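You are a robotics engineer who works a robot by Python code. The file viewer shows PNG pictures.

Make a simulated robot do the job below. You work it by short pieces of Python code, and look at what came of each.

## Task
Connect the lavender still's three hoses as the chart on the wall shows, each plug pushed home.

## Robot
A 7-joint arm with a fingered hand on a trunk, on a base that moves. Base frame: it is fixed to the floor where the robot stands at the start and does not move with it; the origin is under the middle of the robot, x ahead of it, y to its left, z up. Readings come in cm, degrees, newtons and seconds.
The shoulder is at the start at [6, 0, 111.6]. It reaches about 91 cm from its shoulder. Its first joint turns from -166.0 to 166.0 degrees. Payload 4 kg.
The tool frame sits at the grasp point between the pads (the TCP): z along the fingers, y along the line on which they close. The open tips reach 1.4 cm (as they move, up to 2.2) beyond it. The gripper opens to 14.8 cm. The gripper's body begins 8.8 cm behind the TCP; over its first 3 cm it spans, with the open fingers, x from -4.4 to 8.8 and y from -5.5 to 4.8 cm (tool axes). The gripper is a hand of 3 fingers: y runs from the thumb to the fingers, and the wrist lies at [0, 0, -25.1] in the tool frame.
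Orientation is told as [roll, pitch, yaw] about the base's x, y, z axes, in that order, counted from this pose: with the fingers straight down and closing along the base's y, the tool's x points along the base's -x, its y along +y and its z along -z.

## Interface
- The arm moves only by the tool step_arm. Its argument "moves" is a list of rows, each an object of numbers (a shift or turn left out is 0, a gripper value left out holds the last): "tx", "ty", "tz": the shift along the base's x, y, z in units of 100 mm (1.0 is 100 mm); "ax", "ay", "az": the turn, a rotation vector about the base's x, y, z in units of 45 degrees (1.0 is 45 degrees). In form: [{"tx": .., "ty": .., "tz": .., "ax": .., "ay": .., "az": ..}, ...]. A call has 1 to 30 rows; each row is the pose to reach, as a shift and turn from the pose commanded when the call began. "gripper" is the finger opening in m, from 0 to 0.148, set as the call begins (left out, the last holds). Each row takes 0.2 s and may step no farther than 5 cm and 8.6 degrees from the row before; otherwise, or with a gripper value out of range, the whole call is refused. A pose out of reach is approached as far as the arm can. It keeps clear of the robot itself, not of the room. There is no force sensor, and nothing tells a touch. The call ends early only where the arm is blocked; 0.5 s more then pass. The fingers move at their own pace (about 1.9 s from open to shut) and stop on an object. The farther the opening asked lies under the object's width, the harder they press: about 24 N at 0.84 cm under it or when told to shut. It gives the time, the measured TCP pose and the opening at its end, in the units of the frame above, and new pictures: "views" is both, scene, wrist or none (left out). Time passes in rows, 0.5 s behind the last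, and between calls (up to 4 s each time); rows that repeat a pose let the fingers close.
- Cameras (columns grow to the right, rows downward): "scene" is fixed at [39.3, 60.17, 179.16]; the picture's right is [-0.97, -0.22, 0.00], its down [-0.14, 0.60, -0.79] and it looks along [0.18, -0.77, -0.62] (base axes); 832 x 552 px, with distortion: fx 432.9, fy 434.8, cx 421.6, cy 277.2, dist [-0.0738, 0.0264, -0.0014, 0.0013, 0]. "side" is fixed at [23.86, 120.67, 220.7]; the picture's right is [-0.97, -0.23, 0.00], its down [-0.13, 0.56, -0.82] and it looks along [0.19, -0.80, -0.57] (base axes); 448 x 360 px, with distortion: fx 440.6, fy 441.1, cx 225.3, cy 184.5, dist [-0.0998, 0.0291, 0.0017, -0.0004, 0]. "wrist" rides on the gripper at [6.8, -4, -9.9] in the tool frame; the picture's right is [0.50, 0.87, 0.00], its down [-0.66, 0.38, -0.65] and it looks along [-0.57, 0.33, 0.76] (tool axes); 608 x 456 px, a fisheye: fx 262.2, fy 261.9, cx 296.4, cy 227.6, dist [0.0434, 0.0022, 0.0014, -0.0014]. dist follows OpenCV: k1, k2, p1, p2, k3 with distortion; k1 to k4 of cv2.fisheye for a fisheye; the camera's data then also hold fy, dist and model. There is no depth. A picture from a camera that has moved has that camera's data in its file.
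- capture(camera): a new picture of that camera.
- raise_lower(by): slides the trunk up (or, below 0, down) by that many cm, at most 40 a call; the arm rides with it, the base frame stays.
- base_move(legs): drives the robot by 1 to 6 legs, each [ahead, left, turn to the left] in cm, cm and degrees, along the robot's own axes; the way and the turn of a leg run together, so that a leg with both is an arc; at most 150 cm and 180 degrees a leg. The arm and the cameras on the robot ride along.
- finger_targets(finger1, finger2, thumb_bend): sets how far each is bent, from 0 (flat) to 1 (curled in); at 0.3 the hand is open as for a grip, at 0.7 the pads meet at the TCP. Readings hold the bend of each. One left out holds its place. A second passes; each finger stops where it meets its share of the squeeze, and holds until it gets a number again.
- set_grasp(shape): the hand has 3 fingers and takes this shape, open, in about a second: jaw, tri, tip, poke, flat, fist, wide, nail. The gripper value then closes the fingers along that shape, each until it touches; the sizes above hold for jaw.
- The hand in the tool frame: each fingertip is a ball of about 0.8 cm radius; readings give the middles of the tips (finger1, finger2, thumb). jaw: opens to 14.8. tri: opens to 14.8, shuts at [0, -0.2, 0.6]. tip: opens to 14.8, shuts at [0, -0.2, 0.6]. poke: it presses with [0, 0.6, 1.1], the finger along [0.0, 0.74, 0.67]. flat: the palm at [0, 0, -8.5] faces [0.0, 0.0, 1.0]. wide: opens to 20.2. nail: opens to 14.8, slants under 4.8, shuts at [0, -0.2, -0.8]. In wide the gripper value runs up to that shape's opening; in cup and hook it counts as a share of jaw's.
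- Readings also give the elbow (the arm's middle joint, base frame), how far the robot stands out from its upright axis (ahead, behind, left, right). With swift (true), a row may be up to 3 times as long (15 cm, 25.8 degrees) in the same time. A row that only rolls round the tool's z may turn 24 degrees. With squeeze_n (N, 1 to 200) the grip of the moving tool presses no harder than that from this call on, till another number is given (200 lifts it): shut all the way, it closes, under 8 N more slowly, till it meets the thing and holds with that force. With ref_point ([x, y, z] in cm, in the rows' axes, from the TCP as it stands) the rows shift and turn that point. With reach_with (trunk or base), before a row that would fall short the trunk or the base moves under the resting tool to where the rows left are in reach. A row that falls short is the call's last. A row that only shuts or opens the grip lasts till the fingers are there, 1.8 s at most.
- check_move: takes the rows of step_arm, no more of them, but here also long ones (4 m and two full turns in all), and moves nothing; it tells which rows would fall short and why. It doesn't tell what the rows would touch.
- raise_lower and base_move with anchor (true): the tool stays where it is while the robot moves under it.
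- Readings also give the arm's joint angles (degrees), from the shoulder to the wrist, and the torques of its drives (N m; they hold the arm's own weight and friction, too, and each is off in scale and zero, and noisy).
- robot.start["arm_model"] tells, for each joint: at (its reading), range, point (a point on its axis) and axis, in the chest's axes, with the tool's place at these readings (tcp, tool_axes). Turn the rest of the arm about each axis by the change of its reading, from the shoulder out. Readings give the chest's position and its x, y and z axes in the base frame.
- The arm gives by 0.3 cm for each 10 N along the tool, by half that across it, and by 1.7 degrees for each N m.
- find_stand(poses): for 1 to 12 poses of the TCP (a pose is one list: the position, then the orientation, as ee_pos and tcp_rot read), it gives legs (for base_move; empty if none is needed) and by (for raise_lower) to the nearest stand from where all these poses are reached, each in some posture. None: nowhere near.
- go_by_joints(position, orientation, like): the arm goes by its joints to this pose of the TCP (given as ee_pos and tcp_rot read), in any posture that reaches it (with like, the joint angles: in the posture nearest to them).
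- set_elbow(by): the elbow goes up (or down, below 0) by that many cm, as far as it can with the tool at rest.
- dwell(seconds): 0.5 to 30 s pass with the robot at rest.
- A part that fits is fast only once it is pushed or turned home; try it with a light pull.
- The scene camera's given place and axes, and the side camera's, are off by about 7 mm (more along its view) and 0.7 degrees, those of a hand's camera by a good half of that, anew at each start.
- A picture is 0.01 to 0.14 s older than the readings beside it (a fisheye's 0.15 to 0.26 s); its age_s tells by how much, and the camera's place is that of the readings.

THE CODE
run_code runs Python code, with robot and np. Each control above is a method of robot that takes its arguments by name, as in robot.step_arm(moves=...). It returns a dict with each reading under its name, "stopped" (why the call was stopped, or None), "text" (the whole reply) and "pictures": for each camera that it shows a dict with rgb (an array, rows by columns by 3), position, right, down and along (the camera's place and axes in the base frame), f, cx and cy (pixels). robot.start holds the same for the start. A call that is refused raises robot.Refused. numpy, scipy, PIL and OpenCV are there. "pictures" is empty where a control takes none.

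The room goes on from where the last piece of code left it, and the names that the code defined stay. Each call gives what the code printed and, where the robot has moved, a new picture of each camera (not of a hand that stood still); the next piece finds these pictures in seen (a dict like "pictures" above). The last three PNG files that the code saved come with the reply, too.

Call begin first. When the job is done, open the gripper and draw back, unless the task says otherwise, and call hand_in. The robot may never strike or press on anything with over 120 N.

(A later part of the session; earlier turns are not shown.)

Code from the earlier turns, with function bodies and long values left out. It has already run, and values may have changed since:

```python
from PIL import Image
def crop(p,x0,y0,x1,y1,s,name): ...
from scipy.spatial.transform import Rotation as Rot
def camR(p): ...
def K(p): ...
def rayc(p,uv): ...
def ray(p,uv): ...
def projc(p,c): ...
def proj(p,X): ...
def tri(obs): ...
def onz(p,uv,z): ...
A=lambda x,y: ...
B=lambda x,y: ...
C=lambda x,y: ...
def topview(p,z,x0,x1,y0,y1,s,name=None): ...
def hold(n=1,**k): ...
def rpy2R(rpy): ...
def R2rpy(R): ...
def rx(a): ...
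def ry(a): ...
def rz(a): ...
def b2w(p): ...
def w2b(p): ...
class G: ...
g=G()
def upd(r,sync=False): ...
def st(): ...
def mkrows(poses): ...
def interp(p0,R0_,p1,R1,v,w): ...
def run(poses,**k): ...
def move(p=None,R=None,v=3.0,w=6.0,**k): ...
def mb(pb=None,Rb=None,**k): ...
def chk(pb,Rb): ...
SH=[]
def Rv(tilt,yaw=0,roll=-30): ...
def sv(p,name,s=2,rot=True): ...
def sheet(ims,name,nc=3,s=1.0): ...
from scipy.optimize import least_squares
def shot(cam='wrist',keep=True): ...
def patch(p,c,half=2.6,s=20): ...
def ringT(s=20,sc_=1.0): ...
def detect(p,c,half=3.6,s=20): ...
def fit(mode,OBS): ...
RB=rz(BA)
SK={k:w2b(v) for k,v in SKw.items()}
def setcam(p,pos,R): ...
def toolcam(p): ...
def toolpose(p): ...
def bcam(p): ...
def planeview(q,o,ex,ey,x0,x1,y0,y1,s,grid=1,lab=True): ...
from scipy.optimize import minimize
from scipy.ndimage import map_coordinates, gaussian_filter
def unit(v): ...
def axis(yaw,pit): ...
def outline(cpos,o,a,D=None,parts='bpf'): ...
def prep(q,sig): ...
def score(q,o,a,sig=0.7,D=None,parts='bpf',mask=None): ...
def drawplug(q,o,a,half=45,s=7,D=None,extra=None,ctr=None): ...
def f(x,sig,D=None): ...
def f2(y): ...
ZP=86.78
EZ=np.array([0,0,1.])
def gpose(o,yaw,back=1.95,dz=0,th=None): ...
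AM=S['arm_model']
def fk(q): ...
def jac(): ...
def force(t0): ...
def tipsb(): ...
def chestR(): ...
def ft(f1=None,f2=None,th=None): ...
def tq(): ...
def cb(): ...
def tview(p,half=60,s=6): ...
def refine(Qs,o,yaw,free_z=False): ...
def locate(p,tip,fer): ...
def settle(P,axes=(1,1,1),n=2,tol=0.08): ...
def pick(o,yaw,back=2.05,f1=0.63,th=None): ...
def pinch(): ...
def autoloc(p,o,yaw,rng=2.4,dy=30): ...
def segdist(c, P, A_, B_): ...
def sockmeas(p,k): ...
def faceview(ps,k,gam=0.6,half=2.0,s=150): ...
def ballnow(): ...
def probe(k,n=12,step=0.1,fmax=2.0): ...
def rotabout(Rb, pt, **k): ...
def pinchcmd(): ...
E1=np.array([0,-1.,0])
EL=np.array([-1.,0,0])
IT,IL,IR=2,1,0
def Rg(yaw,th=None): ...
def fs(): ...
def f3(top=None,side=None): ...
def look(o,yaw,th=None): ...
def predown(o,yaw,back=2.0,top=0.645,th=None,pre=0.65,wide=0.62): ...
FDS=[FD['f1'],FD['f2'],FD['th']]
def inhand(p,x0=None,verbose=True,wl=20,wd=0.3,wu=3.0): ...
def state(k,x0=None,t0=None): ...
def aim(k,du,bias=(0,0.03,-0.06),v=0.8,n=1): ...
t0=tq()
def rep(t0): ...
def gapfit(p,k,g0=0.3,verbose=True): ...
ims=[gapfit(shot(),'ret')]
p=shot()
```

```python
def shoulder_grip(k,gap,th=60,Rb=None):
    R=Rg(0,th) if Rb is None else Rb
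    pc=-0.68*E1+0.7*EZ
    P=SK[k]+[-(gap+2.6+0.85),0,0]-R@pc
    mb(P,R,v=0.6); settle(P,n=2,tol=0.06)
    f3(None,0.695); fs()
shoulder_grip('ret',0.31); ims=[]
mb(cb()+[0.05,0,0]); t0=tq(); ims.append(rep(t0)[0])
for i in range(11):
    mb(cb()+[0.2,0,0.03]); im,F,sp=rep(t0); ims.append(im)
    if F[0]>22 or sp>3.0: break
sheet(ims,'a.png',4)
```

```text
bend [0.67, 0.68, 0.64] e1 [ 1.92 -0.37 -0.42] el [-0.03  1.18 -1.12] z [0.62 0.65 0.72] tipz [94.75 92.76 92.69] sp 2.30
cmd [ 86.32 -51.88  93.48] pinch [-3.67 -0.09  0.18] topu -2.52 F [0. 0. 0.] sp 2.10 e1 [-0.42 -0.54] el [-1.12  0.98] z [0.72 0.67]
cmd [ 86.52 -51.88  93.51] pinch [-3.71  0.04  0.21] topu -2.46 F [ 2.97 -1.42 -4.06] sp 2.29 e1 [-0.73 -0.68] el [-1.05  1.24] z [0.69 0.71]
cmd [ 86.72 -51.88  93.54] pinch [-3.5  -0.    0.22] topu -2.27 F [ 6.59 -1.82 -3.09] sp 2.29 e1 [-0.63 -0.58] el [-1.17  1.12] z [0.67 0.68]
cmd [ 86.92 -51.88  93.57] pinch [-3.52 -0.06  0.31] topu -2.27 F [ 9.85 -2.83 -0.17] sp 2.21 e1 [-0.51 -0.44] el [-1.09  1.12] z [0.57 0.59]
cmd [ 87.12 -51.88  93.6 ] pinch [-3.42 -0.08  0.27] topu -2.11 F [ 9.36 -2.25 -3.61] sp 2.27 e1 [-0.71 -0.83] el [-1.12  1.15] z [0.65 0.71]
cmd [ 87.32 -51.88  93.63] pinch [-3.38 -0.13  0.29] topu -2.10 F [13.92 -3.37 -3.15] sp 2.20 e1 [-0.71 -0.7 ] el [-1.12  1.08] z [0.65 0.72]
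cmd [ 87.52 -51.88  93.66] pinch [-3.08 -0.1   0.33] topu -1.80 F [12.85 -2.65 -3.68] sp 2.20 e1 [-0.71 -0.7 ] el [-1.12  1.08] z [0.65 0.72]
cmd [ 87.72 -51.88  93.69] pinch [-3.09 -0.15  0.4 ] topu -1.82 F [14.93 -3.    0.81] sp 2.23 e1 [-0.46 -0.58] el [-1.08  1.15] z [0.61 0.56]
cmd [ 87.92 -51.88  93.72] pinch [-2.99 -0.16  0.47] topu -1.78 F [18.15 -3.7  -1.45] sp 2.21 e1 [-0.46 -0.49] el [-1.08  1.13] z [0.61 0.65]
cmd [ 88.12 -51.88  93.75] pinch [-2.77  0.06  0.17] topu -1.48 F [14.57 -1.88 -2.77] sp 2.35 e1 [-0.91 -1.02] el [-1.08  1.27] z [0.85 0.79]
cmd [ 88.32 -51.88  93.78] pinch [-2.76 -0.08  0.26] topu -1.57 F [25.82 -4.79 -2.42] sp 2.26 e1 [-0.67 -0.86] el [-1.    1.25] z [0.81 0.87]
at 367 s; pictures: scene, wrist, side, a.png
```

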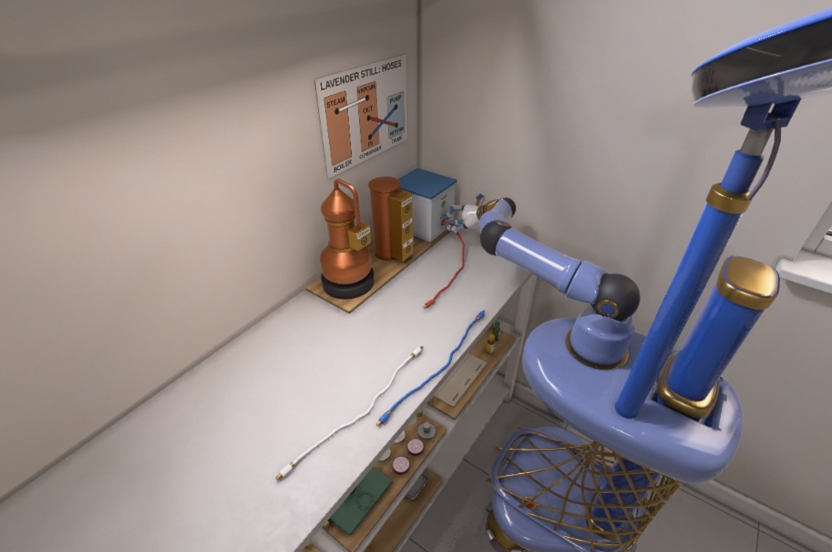

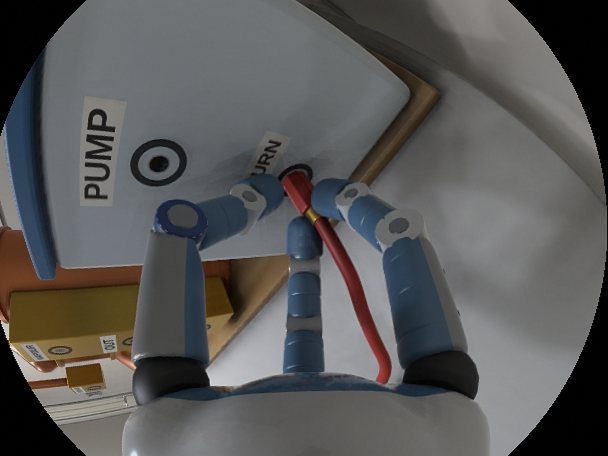

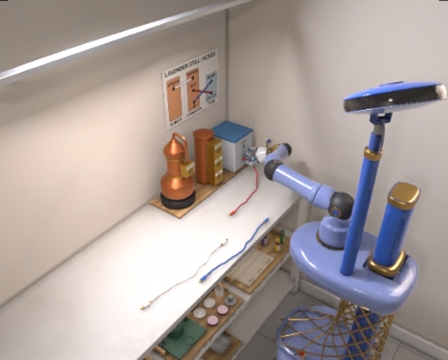

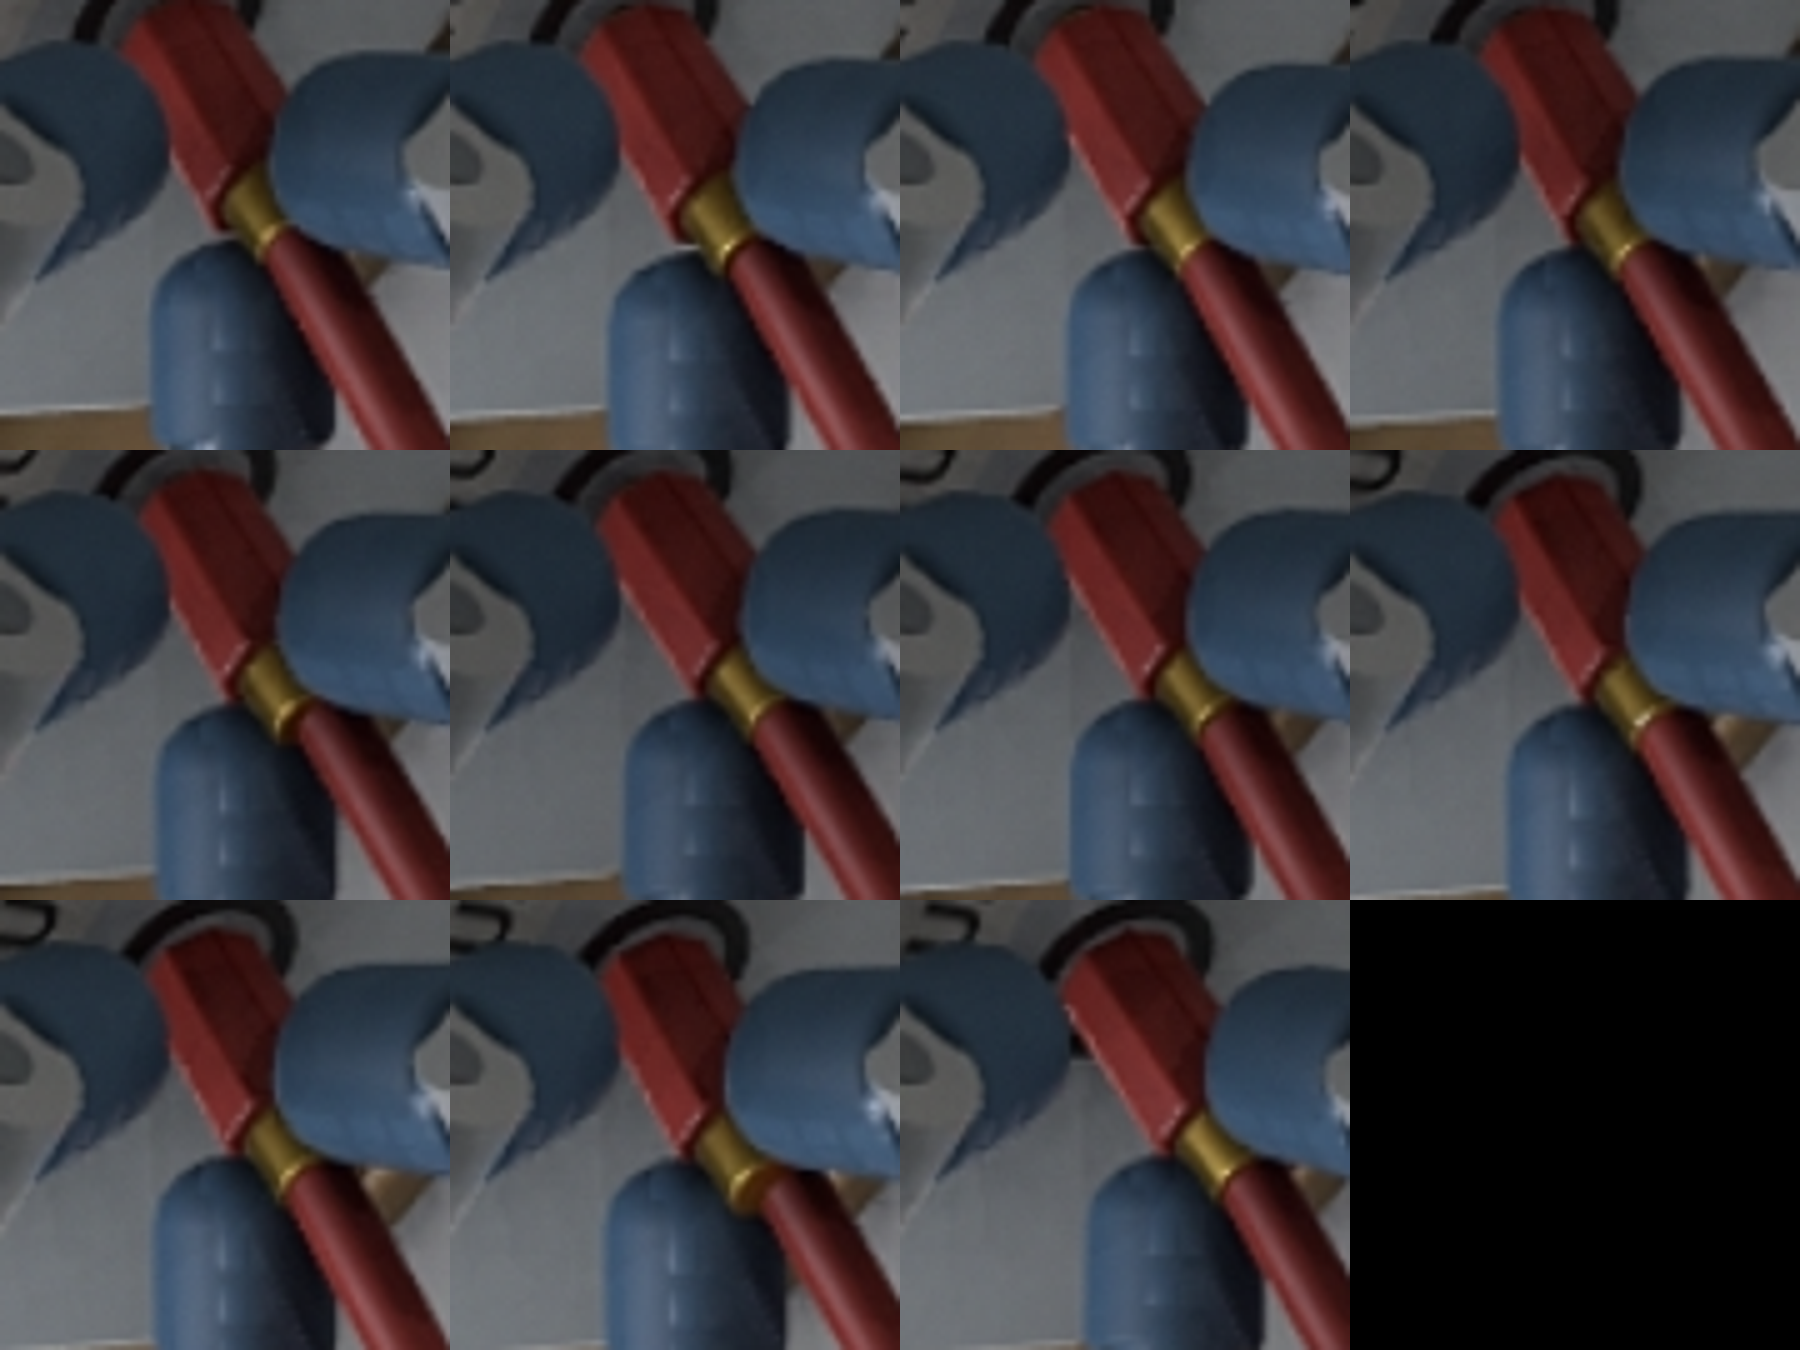

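```python
print(gapfit(SH[-1],'ret') is None)
mb(cb()+[-1.3,0,-0.2],v=0.45); rep(t0)
f3(None,0.62); upd(hold(2)); fs(); ims=[gapfit(shot(),'ret')]
mb(cb()+[-1.5,1.5,0],v=0.6); upd(hold(2)); p=shot(); ims.append(gapfit(p,'ret')); ims.append(faceview([p],'ret'))
sheet(ims,'a.png',3)
```

```text
ret gap 0.01 yaw,pit [ 3.79 -1.84] ring off [-0.15 -0.01] n 24 score 15.4
False
cmd [ 87.02 -51.88  93.58] pinch [-2.92 -0.1   0.28] topu -1.91 F [ 4.02 -1.72 -1.32] sp 2.17 e1 [-0.34 -0.51] el [-1.24  0.92] z [0.78 0.85]
bend [0.62, 0.62, 0.64] e1 [ 1.92 -1.13 -1.12] el [-0.03  1.91 -1.93] z [0.62 0.58 0.6 ] tipz [95.02 92.4  92.4 ] sp 3.84
ret gap 0.00 yaw,pit [ 1.92 -1.08] ring off [-0.12  0.07] n 26 score 12.6
ret gap -0.05 yaw,pit [-1.34 -0.91] ring off [-0.1   0.03] n 40 score 13.0
at 371 s; pictures: scene, wrist, side, a.png
```

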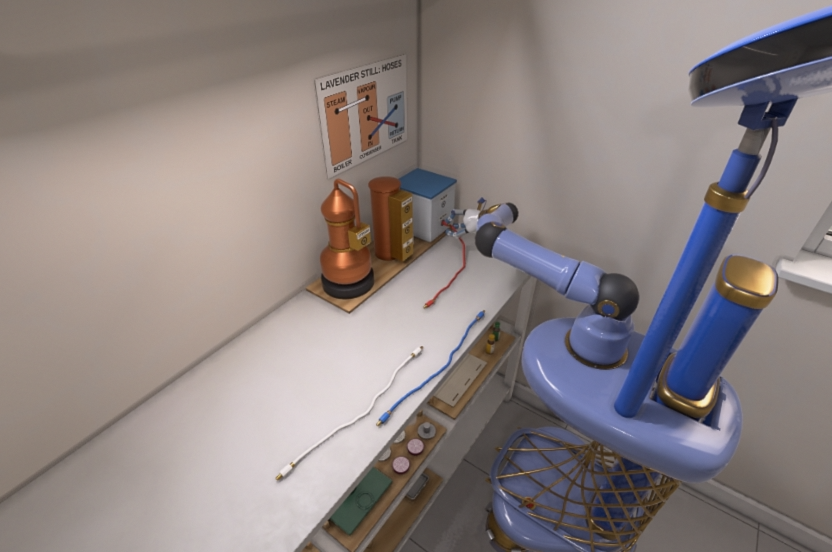

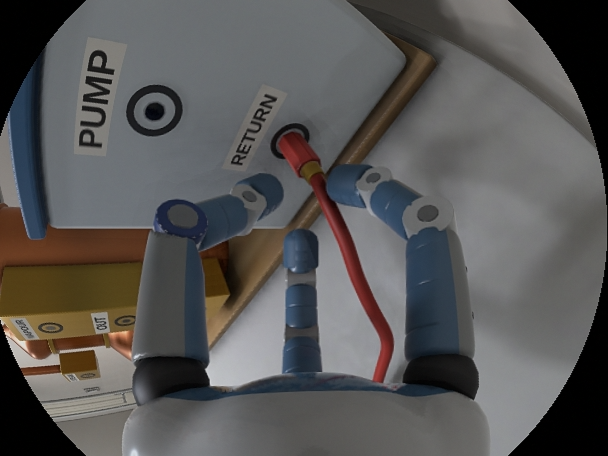

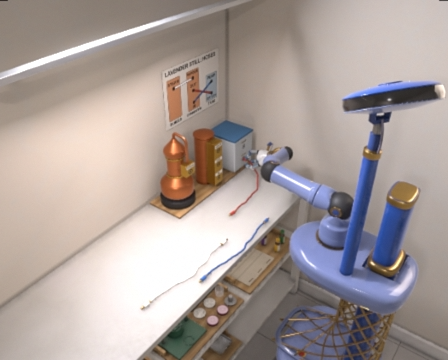

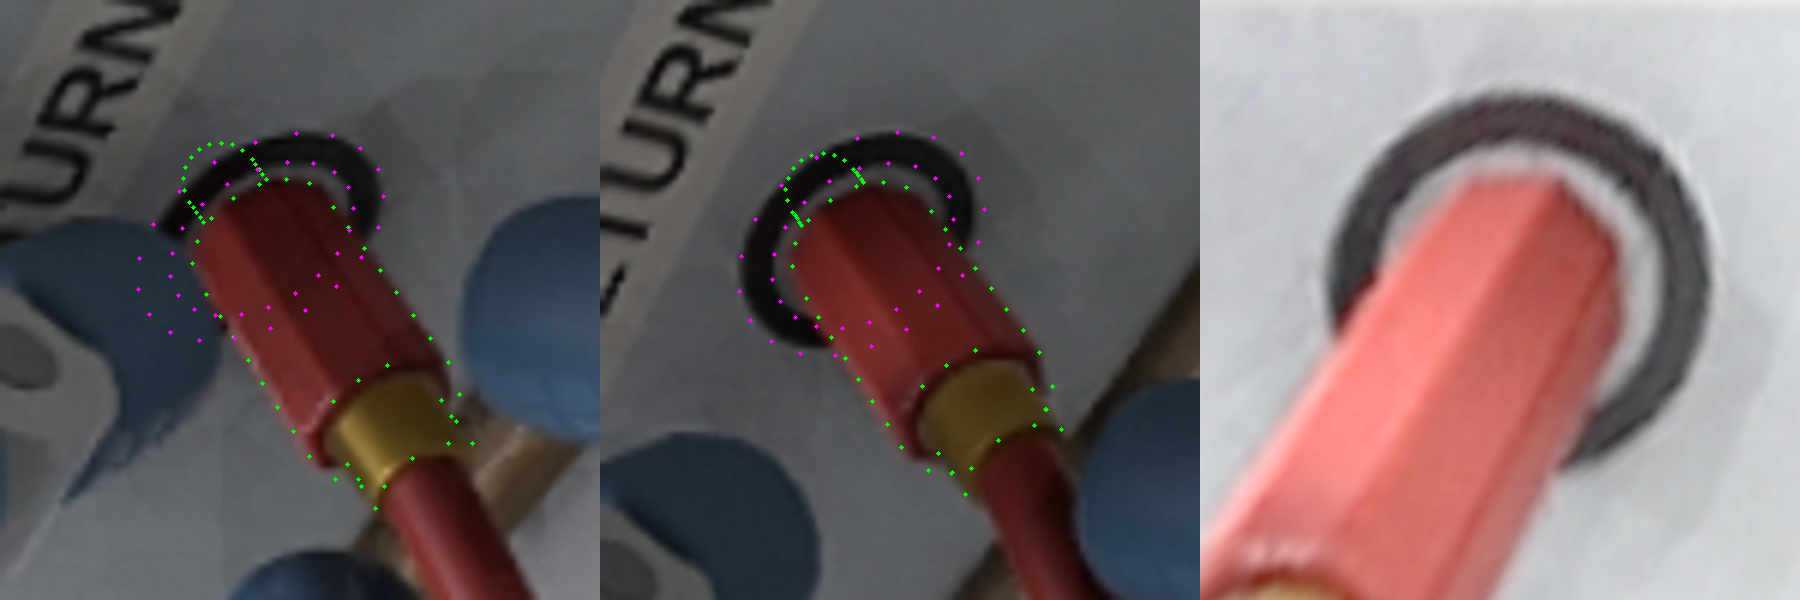

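```python
mb(cb()+[0,-1.3,0],v=0.7); mb(cb()+[-1,0,3],v=1); mb([74,-44,104],Rg(-20,50)); st(); print(w2b(g.r['elbow']))
def scmap(z=86.6,name='a.png'):
    p=robot.capture(camera='scene')['pictures']['scene']
    q=setcam(p,w2b(p['position']),RB.T@camR(p)); g.sq=q
    return topview(q,z,45,100,-68,55,10,name)
mb([62,-40,112],Rg(-40,40)); st(); print(w2b(g.r['elbow']))
scmap();
```

```text
t 374.7 bench [ 73.82 -43.97 104.18] rpy [-50.3, -0.1, 47.2] q [-30.9, 69.7, -90.5, 117.5, -58.1, -65.8, -81.0] w 2.1 stop None
[ 49.55  -5.87 123.85]
t 376.2 bench [ 62.01 -40.04 112.14] rpy [-40.3, -0.1, 27.1] q [-49.4, 66.1, -114.2, 126.6, -93.8, -65.1, -49.5] w 2.09 stop None
[ 42.8    2.09 127.33]
at 376 s; pictures: scene, wrist, side, a.png
```

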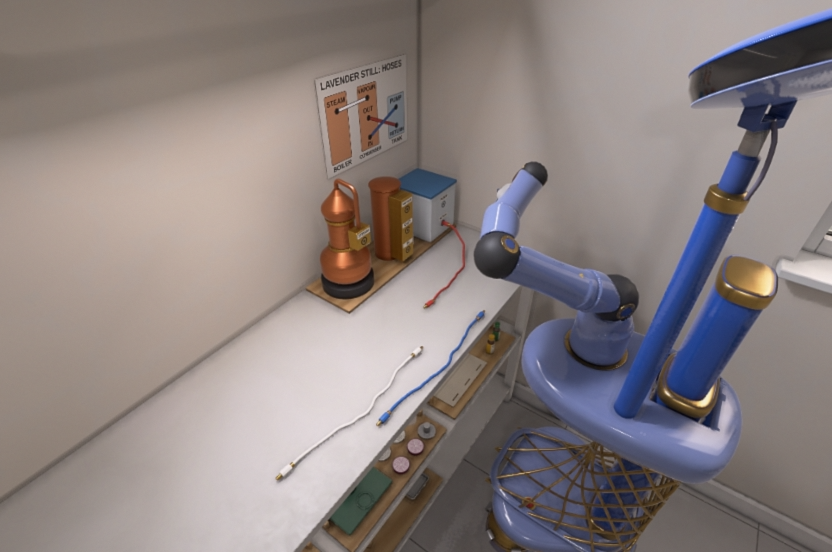

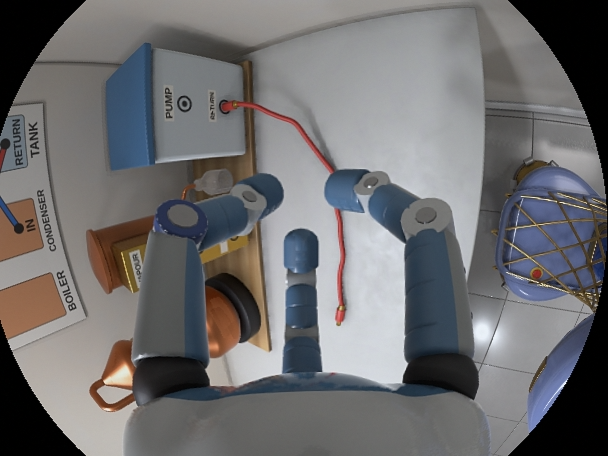

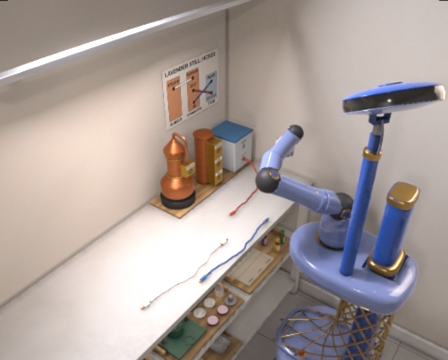

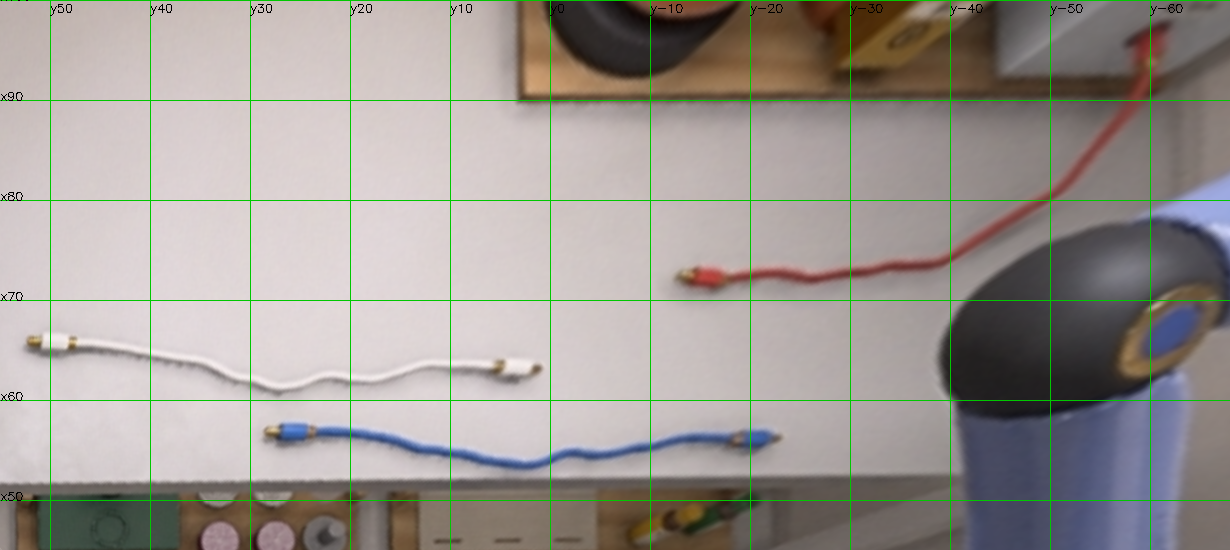

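```python
o=np.array([55.8,-21.0,ZP]); yaw=-88
P,R=gpose(o,yaw,back=6.5,dz=4.5); P=P+axis(yaw+90,0)*3
r=robot.check_move(moves=mkrows([(b2w([60,-20,106]),RB@Rg(-70,50)),(b2w(P),RB@R)])); print(r['text'][:500])
mb([60,-20,106],Rg(-70,50)); st(); print(w2b(g.r['elbow']))
p=look(o,yaw); st(); print(w2b(g.r['elbow']))
o,yaw=autoloc(p,o,yaw,1.5,10); Image.fromarray(drawplug(bcam(p),o,axis(yaw,0),half=50,s=6)).save('a.png')
```

```text
every row is in reach
fingertips at the last pose, as now bent (base frame): [[46.4, -35.2, 91.0], [50.1, -36.6, 91.0], [47.7, -37.3, 93.6]]
t 378.5 bench [ 59.97 -19.88 106.42] rpy [-49.9, -0.1, -2.8] q [-80.6, 102.3, -116.7, 122.8, -116.8, -74.3, 26.5] w 2.09 stop None
[ 29.52  13.46 106.47]
t 381.0 bench [ 58.47 -14.37  92.  ] rpy [-59.9, 0.0, -20.8] q [-87.8, 105.8, -89.9, 105.1, -132.3, -75.6, 76.6] w 2.09 stop None
[ 25.88  13.47 103.61]
plug [ 55.39 -21.51] -91.9314179842852 score 20.247872948107556
at 381 s; pictures: scene, wrist, side, a.png
```

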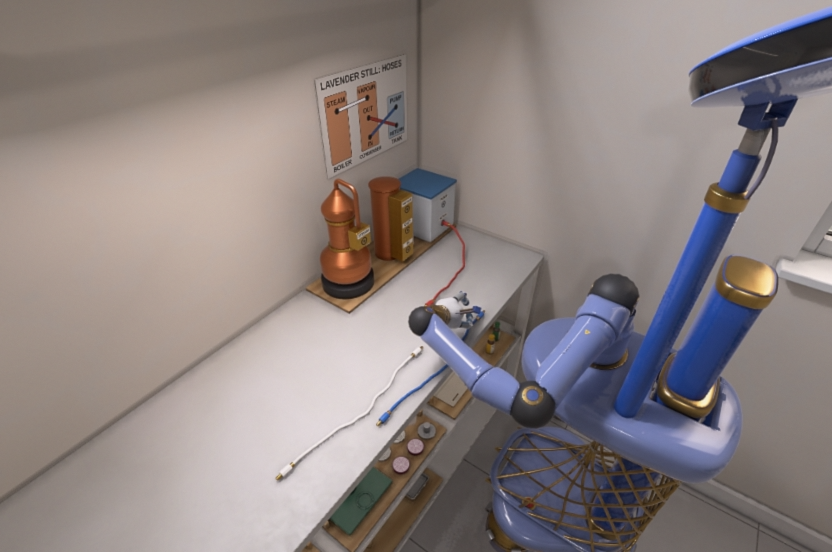

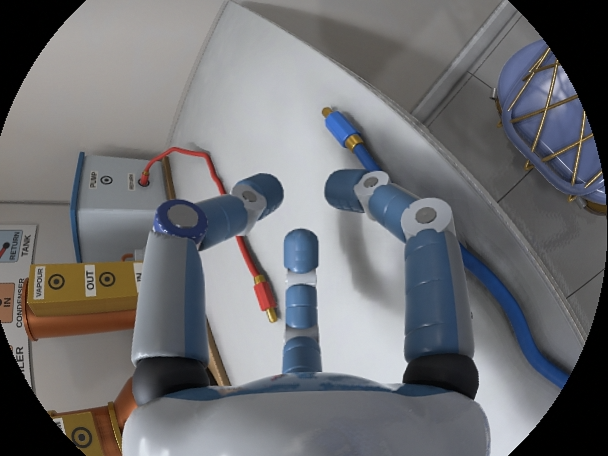

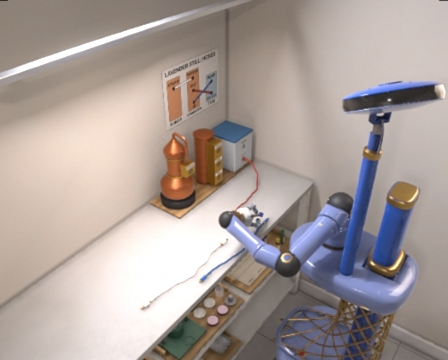

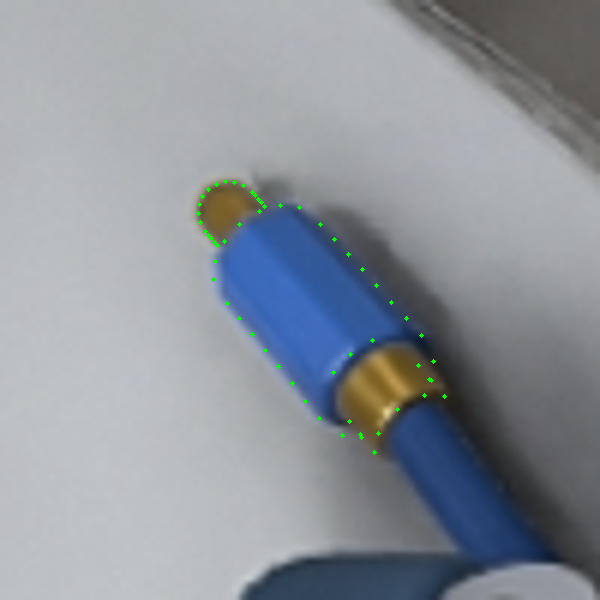

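```python
def grab(o,yaw,back=2.0):
    pa=predown(o,yaw,back=back); ims=[drawplug(bcam(pa),o,axis(yaw,0),half=50,s=6)]
    f3(None,0.685); fs(); print(force(g.t0)); upd(hold(2)); fs(); ims.append(tview(shot(),50))
    mb(cb()+[0,0,1],v=0.5); mb(cb()+[0,0,2],v=1); upd(hold(1)); fs()
    p=shot(); g.ot,g.at,g.x,q=inhand(p); ims.append(drawplug(q,g.ot,g.at,half=50,s=6)); return ims
r=upd(robot.set_elbow(by=8)); st(); print(w2b(g.r['elbow']))
sheet(grab(o,yaw),'a.png',3); st(); print(w2b(g.r['elbow']))
```

```text
t 381.9 bench [ 58.41 -14.36  92.05] rpy [-60.1, 0.1, -20.8] q [-86.0, 91.6, -77.2, 104.7, -147.4, -65.4, 89.8] w 2.09 stop None
[ 26.91  14.4  111.43]
[[88.42 88.34 88.26 88.18 88.1  88.02 87.94 87.86]
 [87.36 87.29 87.13 87.06 87.05 86.89 86.82 86.83]
 [ 0.64  0.05 -0.08  0.04  0.4   0.4  -0.92 -4.55]]
down 7 [ 55.56 -19.32  88.06] [ 55.57 -19.49  88.04] [-0.51 -0.44  0.11]
bend [0.65, 0.65, 0.64] e1 [ 1.92 -0.84 -0.77] el [-0.03  1.51 -1.44] z [0.62 0.66 0.58] tipz [89.39 86.98 87.08] sp 2.95
bend [0.66, 0.66, 0.64] e1 [ 1.92 -0.45 -0.54] el [-0.03  1.26 -1.27] z [0.62 0.82 0.87] tipz [89.39 87.24 87.14] sp 2.53
[-0.38  0.23  0.96]
bend [0.66, 0.66, 0.64] e1 [ 1.92 -0.62 -0.55] el [-0.03  1.26 -1.3 ] z [0.62 0.86 0.81] tipz [89.39 87.07 87.16] sp 2.56
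bend [0.66, 0.66, 0.64] e1 [ 1.92 -0.62 -0.55] el [-0.03  1.26 -1.3 ] z [0.62 0.86 0.81] tipz [92.28 89.96 90.05] sp 2.56
inhand [ 1.94  0.   -0.39] yaw,pitch [-1.33  1.17] score 24.4 axis at pinch [ 0.01  0.05 -0.43] ball [ 3.4  -0.04 -1.29] top rel sh [-0.87 -0.01  2.66]
t 396.7 bench [ 55.52 -19.16  90.93] rpy [-59.9, 0.0, -24.7] q [-86.2, 94.5, -77.3, 113.2, -141.8, -62.1, 85.1] w 1.32 stop None
[ 26.52  14.61 109.3 ]
at 397 s; pictures: scene, wrist, side, a.png
```

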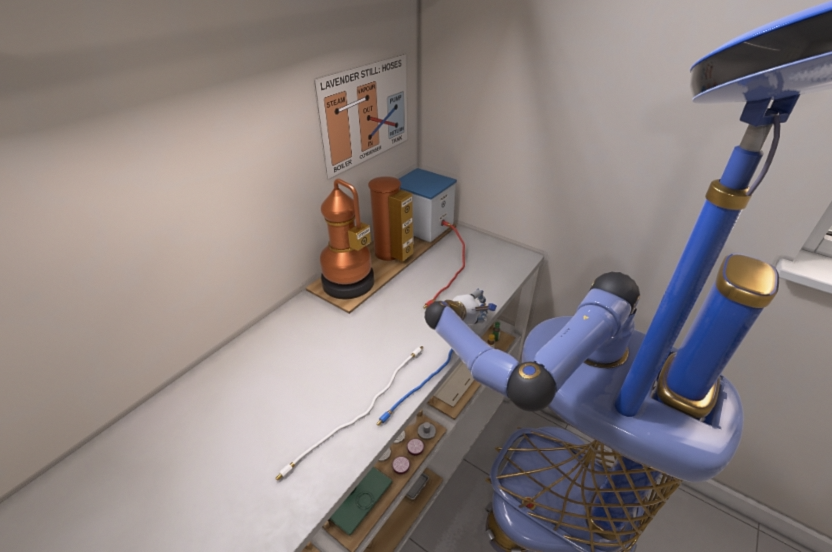

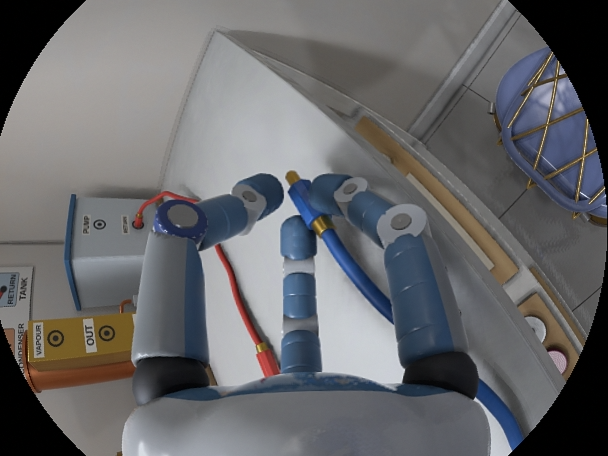

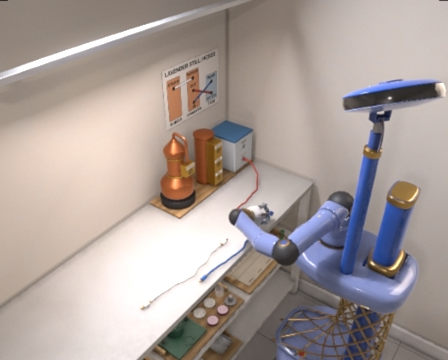

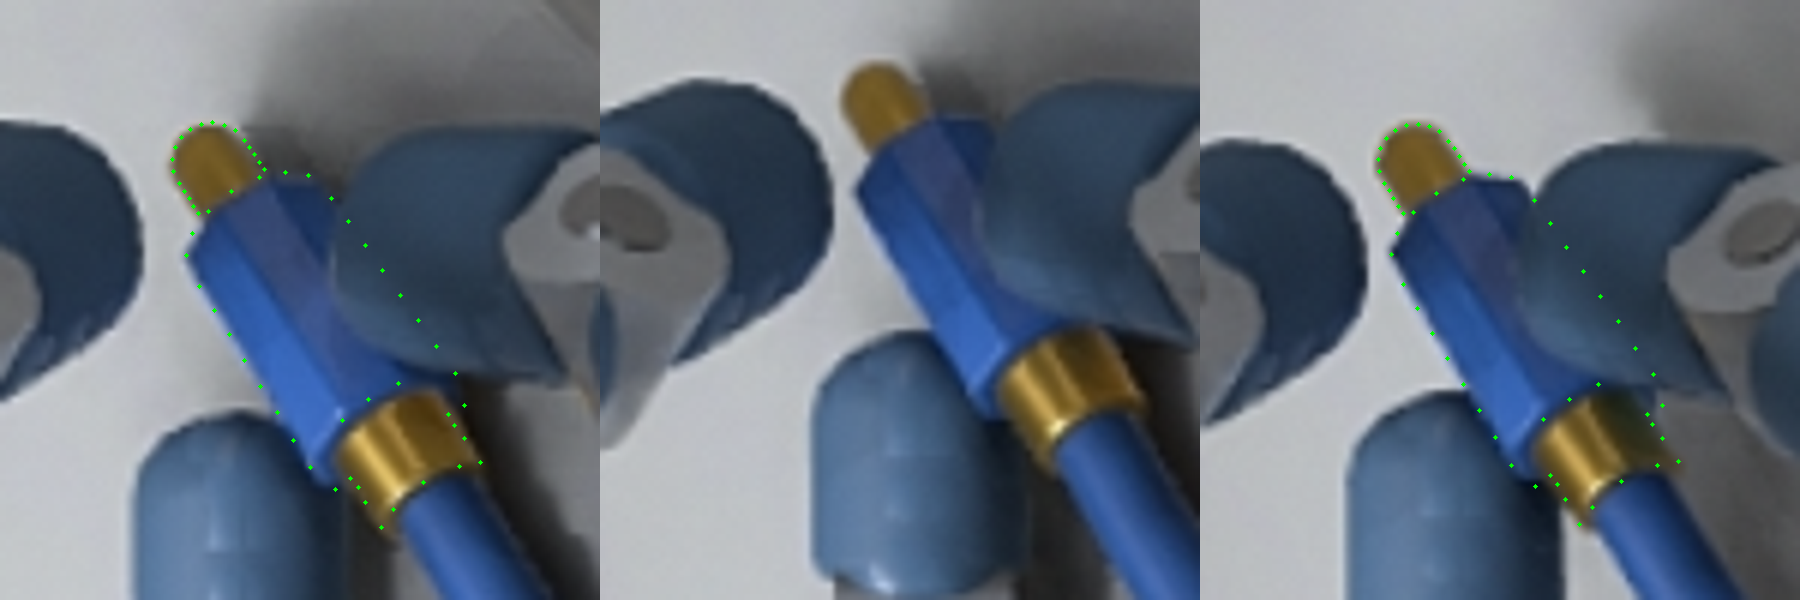

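```python
def carry(wps,v=1.5,w=4):
    ims=[]
    for P,R in wps:
        ok=mb(P,R,v=v,w=w); st(); print('  elbow',w2b(g.r['elbow'])); fs()
        p=shot(); g.ot,g.at,g.x,q=inhand(p,g.x); ims.append(drawplug(q,g.ot,g.at,half=50,s=6))
        if not ok or g.fit<9: print('halt'); break
    return ims
wps=[([61,-34,96],Rg(-75)),([70,-46,100],Rg(-40)),([82,-51,102],Rg(0))]
r=robot.check_move(moves=mkrows([(b2w(P),RB@R) for P,R in wps])); print(r['text'][:300])
sheet(carry(wps),'a.png',3)
```

```text
every row is in reach
fingertips at the last pose, as now bent (base frame): [[55.4, -80.2, 101.1], [56.4, -77.8, 101.1], [56.9, -79.5, 103.3]]
t 399.4 bench [ 60.8  -33.99  96.1 ] rpy [-59.7, -0.1, -7.9] q [-69.8, 80.2, -76.5, 128.6, -134.9, -20.6, 52.5] w 1.32 stop None
  elbow [ 35.55  11.22 117.96]
bend [0.66, 0.66, 0.64] e1 [ 1.92 -0.62 -0.64] el [-0.03  1.26 -1.14] z [0.62 0.86 0.84] tipz [97.44 95.13 95.12] sp 2.40
inhand [ 2.01 -0.05 -0.4 ] yaw,pitch [-1.09  2.32] score 24.5 axis at pinch [ 0.02 -0.01 -0.48] ball [ 3.46 -0.01 -1.33] top rel sh [-0.94 -0.04  2.73]
t 402.5 bench [ 70.06 -46.21  99.84] rpy [-60.0, 0.0, 27.0] q [1.9, 31.3, -22.9, 128.3, -163.8, 35.3, 6.0] w 1.32 stop None
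  elbow [ 40.69 -20.82 140.42]
bend [0.67, 0.67, 0.64] e1 [ 1.92 -0.6  -0.68] el [-0.03  1.1  -1.16] z [0.62 0.8  0.75] tipz [101.19  98.92  98.88] sp 2.26
inhand [ 1.86 -0.14 -0.47] yaw,pitch [-3.67  6.56] score 19.0 axis at pinch [ 0.08 -0.02 -0.68] ball [ 3.23 -0.23 -1.29] top rel sh [-0.71  0.14  2.76]
t 405.7 bench [ 81.84 -50.89 102.18] rpy [-59.8, 0.1, 66.8] q [75.2, 58.8, 56.5, 92.6, -164.9, -1.5, -71.2] w 1.23 stop None
  elbow [ 31.09 -46.93 129.04]
bend [0.68, 0.68, 0.64] e1 [ 1.92 -0.55 -0.68] el [-0.03  0.98 -0.97] z [0.62 0.61 0.58] tipz [103.53 101.4  101.3 ] sp 1.95
inhand [0.71 0.22 0.35] yaw,pitch [10.86  3.83] score 3.3 axis at pinch [-0.03  0.07  0.3 ] ball [ 1.93  0.42 -0.41] top rel sh [ 0.58 -0.25  1.83]
halt
at 406 s; pictures: scene, wrist, side, a.png
```

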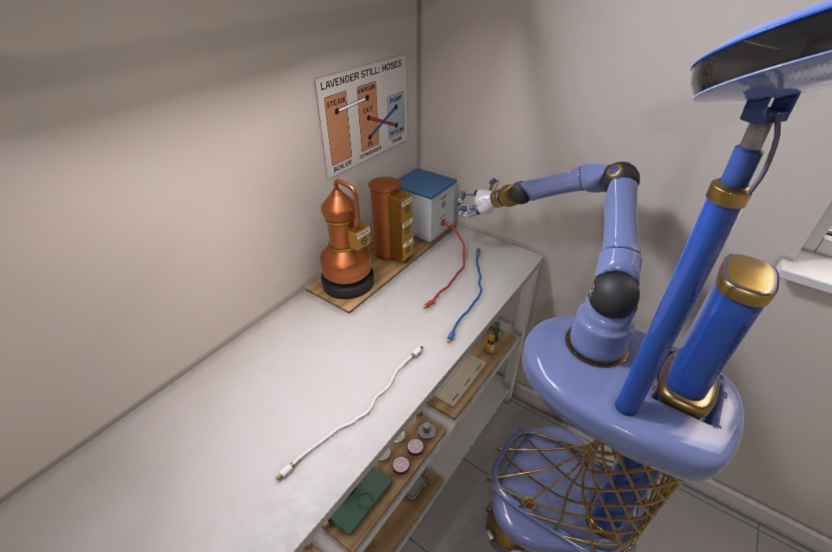

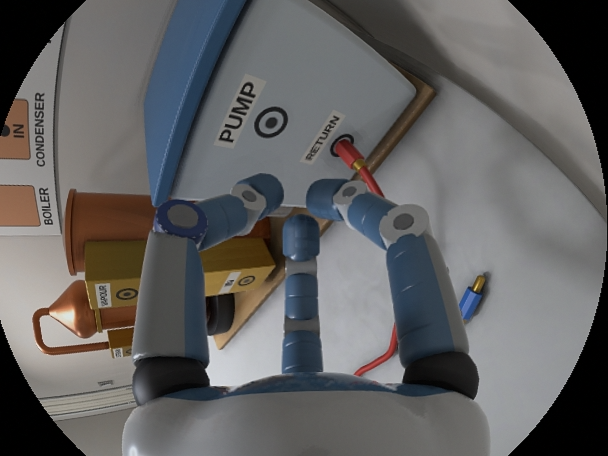

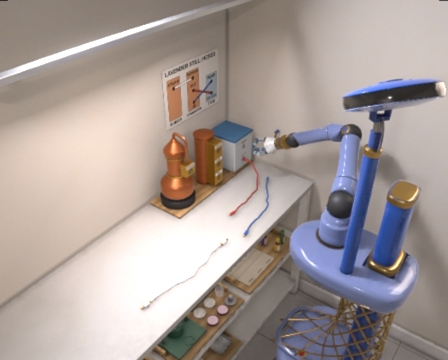

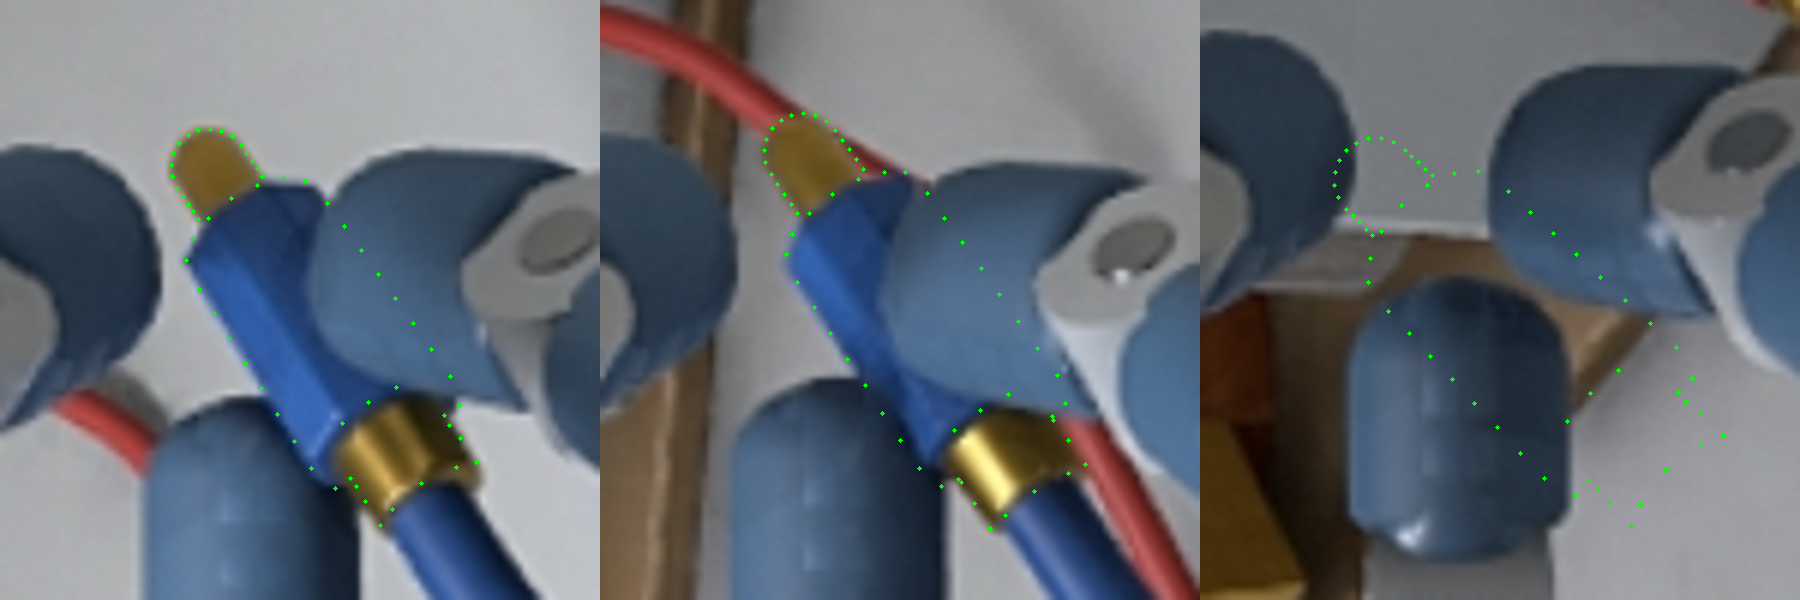

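```python
p=SH[-1]; o,yaw=locate(p,(487,274),(467,318)) if False else (None,None)
q=bcam(p); A_=onz(q,(487,274),ZP); B_=onz(q,(473,297),ZP); print(A_,B_)
d=A_-B_; yaw=np.degrees(np.arctan2(d[1],d[0])); o,yaw=autoloc(p,A_-unit(d)*1.4,yaw,0.9,20)
Image.fromarray(drawplug(q,o,axis(yaw,0),half=50,s=6)).save('a.png')
LIM=np.array(AM['range'])
def tochest(P,R): C=chestR(); return C.T@(b2w(P)-np.array(g.r['chest position'])),C.T@RB@R
def elb(q): return w2b(chestR()@fk(q)[3][3]+np.array(g.r['chest position']))
def ik(P,R,q0,ev=None,wq=1e-3):
    pc,Rc=tochest(P,R); q0=np.array(q0,float)
    def res(q):
        p_,R_,ax,pt=fk(q); r=np.r_[p_-pc,Rot.from_matrix(R_@Rc.T).as_rotvec()*20,(q-q0)*wq]
        if ev is not None: r=np.r_[r,(elb(q)[1]-ev)*0.05]
        return r
    s=least_squares(res,q0); return s.x,np.linalg.norm(s.fun[:6])
Pp,Rp=gpose(o,yaw); Pi,Ri=gpose(SK['pump'],0)
for ev,q0 in [(-45,[70,60,55,90,10,10,110]),(-38,[50,50,45,90,10,10,110]),(-20,[0,70,-55,90,-40,-50,-100]),(-12,[-20,75,-65,90,-35,-40,-90])]:
    qq=q0
    for P,R in [(Pp,Rp),((Pp+Pi)/2,Rg(yaw/2)),(Pi,Ri)]:
        qq,e=ik(P,R,qq,ev); print(ev,qq.round(0),'%.2f'%e,elb(qq))
```

```text
[ 74.15 -52.88  86.78] [ 73.28 -50.64  86.78]
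plug [ 73.69 -51.13] -62.70035399035532 score 16.7941666945043
-45 [ 57.  76.  55. 106.  38. -83. 129.] 0.00 [ 41.03 -44.95 119.39]
-45 [ 64.  62.  51. 104.  28. -43. 119.] 0.00 [ 36.74 -45.02 127.07]
-45 [ 63.  63.  49.  75.  17.   8. 111.] 0.00 [ 37.21 -44.98 126.6 ]
-38 [ 42.  62.  34. 106.  50. -69. 144.] 0.00 [ 45.08 -38.   126.44]
-38 [ 47.  51.  26. 104.  20. -35. 146.] 0.00 [ 40.99 -38.04 132.12]
-38 [44. 53. 13. 75. 85. 24. 66.] 0.00 [ 42.06 -38.2  130.7 ]
-20 [   0.   57.  -18.  106.   61.  -37. -189.] 0.00 [ 50.69 -19.91 128.79]
-20 [  -2.   54.  -37.  104.  -14.  -32. -138.] 0.00 [ 49.72 -20.17 130.51]
-20 [ -1.  86. -86.  75. -35. -75. -84.] 0.01 [ 54.27 -21.82 115.28]
-12 [ -17.   65.  -40.  106.   58.  -22. -171.] 0.00 [ 51.68 -11.82 124.9 ]
-12 [ -17.   71.  -63.  104.  -26.  -40. -102.] 0.00 [ 52.54 -12.23 122.57]
-12 [ -1.  89. -90.  76. -32. -77. -82.] 0.04 [ 54.33 -21.72 114.04]
at 406 s; pictures: a.png
```

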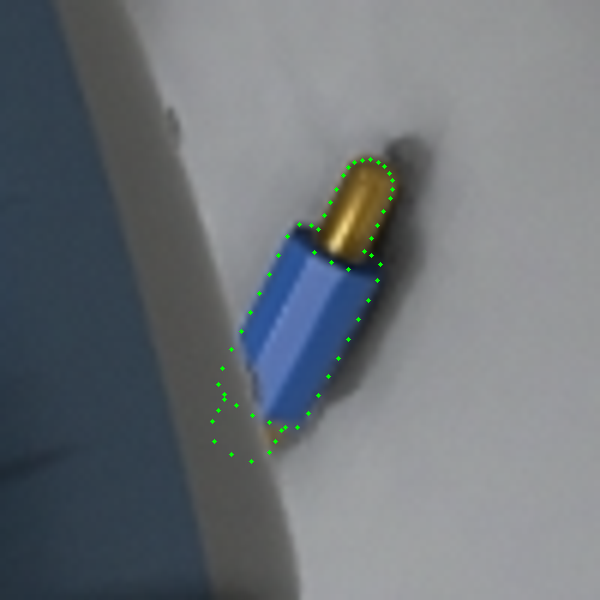

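```python
f3(None,0.62)
mb([76,-38,112],Rg(0,55)); st(); print(w2b(g.r['elbow']))
def goj(P,R,like):
    r=robot.go_by_joints(position=[float(v) for v in b2w(P)],orientation=[float(v) for v in R2rpy(RB@R)],like=[float(v) for v in like]); upd(r,True); st(); print(w2b(g.r['elbow']))
q0=np.array(g.r['joint angles']); 
qq,e=ik([76,-38,112],Rg(0,55),[60,40,50,105,15,-10,115],-40); print(qq,e,elb(qq))
# path of the tool along the joint line
for t in np.linspace(0,1,7):
    qt=q0+(qq-q0)*t; print(w2b(chestR()@fk(qt)[0]+np.array(g.r['chest position'])),elb(qt))
```

```text
t 408.3 bench [ 75.67 -38.09 111.94] rpy [-55.1, -0.1, 66.8] q [80.5, 28.5, 63.5, 115.0, -150.9, -1.2, -60.9] w 2.13 stop None
[ 26.78 -35.52 141.54]
[ 86.05  38.44  75.43 114.37  93.5  -10.39  48.2 ] 0.004222691326638675 [ 25.56 -40.06 139.06]
[ 75.63 -38.11 112.04] [ 26.67 -35.43 142.07]
[ 76.22 -36.66 112.65] [ 26.56 -36.24 141.61]
[ 77.14 -36.03 113.99] [ 26.42 -37.03 141.13]
[ 77.91 -36.71 115.21] [ 26.25 -37.81 140.64]
[ 78.03 -38.16 115.3 ] [ 26.05 -38.58 140.13]
[ 77.29 -39.04 113.96] [ 25.82 -39.33 139.6 ]
[ 76. -38. 112.] [ 25.56 -40.06 139.06]
at 408 s; pictures: scene, wrist, side
```

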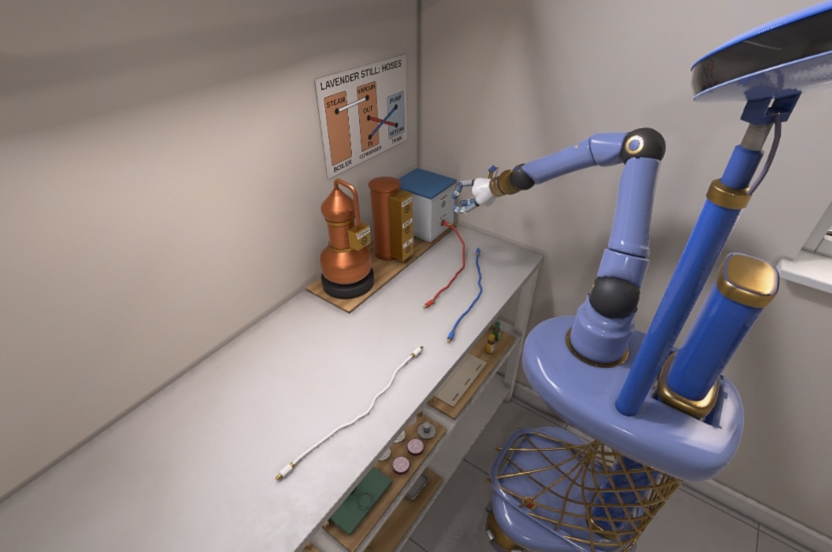

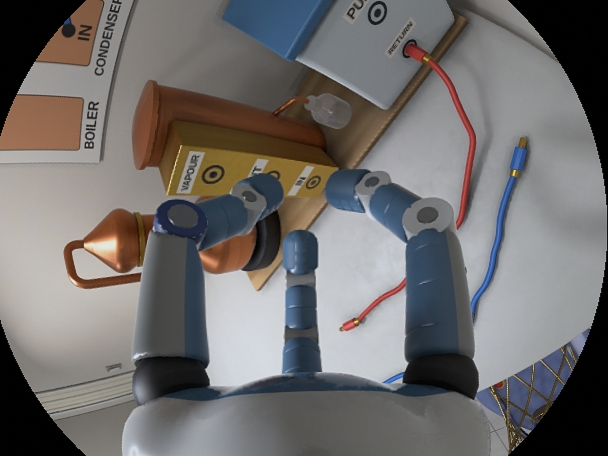

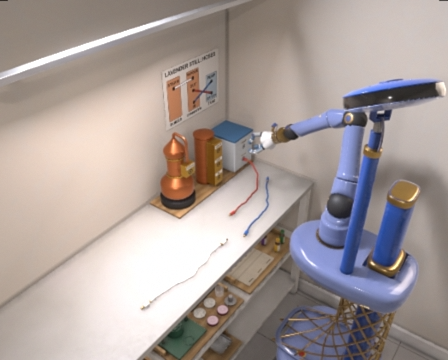

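```python
goj(w2b(g.p),RB.T@g.R,[80.5,28.5,63.5,115,29,1.2,119])
P,R=gpose(o,yaw,back=6.5,dz=4.5); P=P+axis(yaw+90,0)*3
r=robot.check_move(moves=mkrows([(b2w([75,-42,104]),RB@Rg(-35,55)),(b2w(P+[0,0,4]),RB@R),(b2w(P),RB@R)])); print(r['text'][:300])
mb([75,-42,104],Rg(-35,55)); st(); print(w2b(g.r['elbow']))
mb(P+[0,0,4],R); st(); print(w2b(g.r['elbow']))
p=look(o,yaw); st(); print(w2b(g.r['elbow']))
o,yaw=autoloc(p,o,yaw,0.6,10); Image.fromarray(drawplug(bcam(p),o,axis(yaw,0),half=50,s=6)).save('a.png')
```

```text
t 412.0 bench [ 75.73 -38.05 112.04] rpy [-55.0, -0.4, 66.9] q [80.3, 28.5, 63.3, 115.0, 38.6, 1.3, 109.9] w 2.14 stop None
[ 26.7  -35.41 142.1 ]
every row is in reach
fingertips at the last pose, as now bent (base frame): [[48.4, -69.1, 91.0], [52.4, -68.8, 90.9], [50.5, -70.5, 93.5]]
t 413.6 bench [ 75.14 -41.95 103.92] rpy [-55.0, 0.3, 32.1] q [55.6, 33.3, 47.3, 119.4, 53.8, -38.8, 123.7] w 2.14 stop None
[ 34.66 -34.18 140.12]
t 415.1 bench [ 73.35 -43.86  96.18] rpy [-60.1, 0.2, 4.3] q [39.1, 50.4, 40.1, 111.1, 62.5, -71.1, 138.6] w 2.14 stop None
[ 43.36 -34.51 132.78]
t 416.4 bench [ 73.41 -43.77  92.27] rpy [-60.0, 0.3, 4.6] q [37.2, 55.8, 37.4, 109.5, 58.7, -72.3, 142.3] w 2.14 stop None
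[ 45.23 -34.98 130.  ]
plug [ 73.71 -51.23] -62.997103704184724 score 17.28664057235072
at 416 s; pictures: scene, wrist, side, a.png
```

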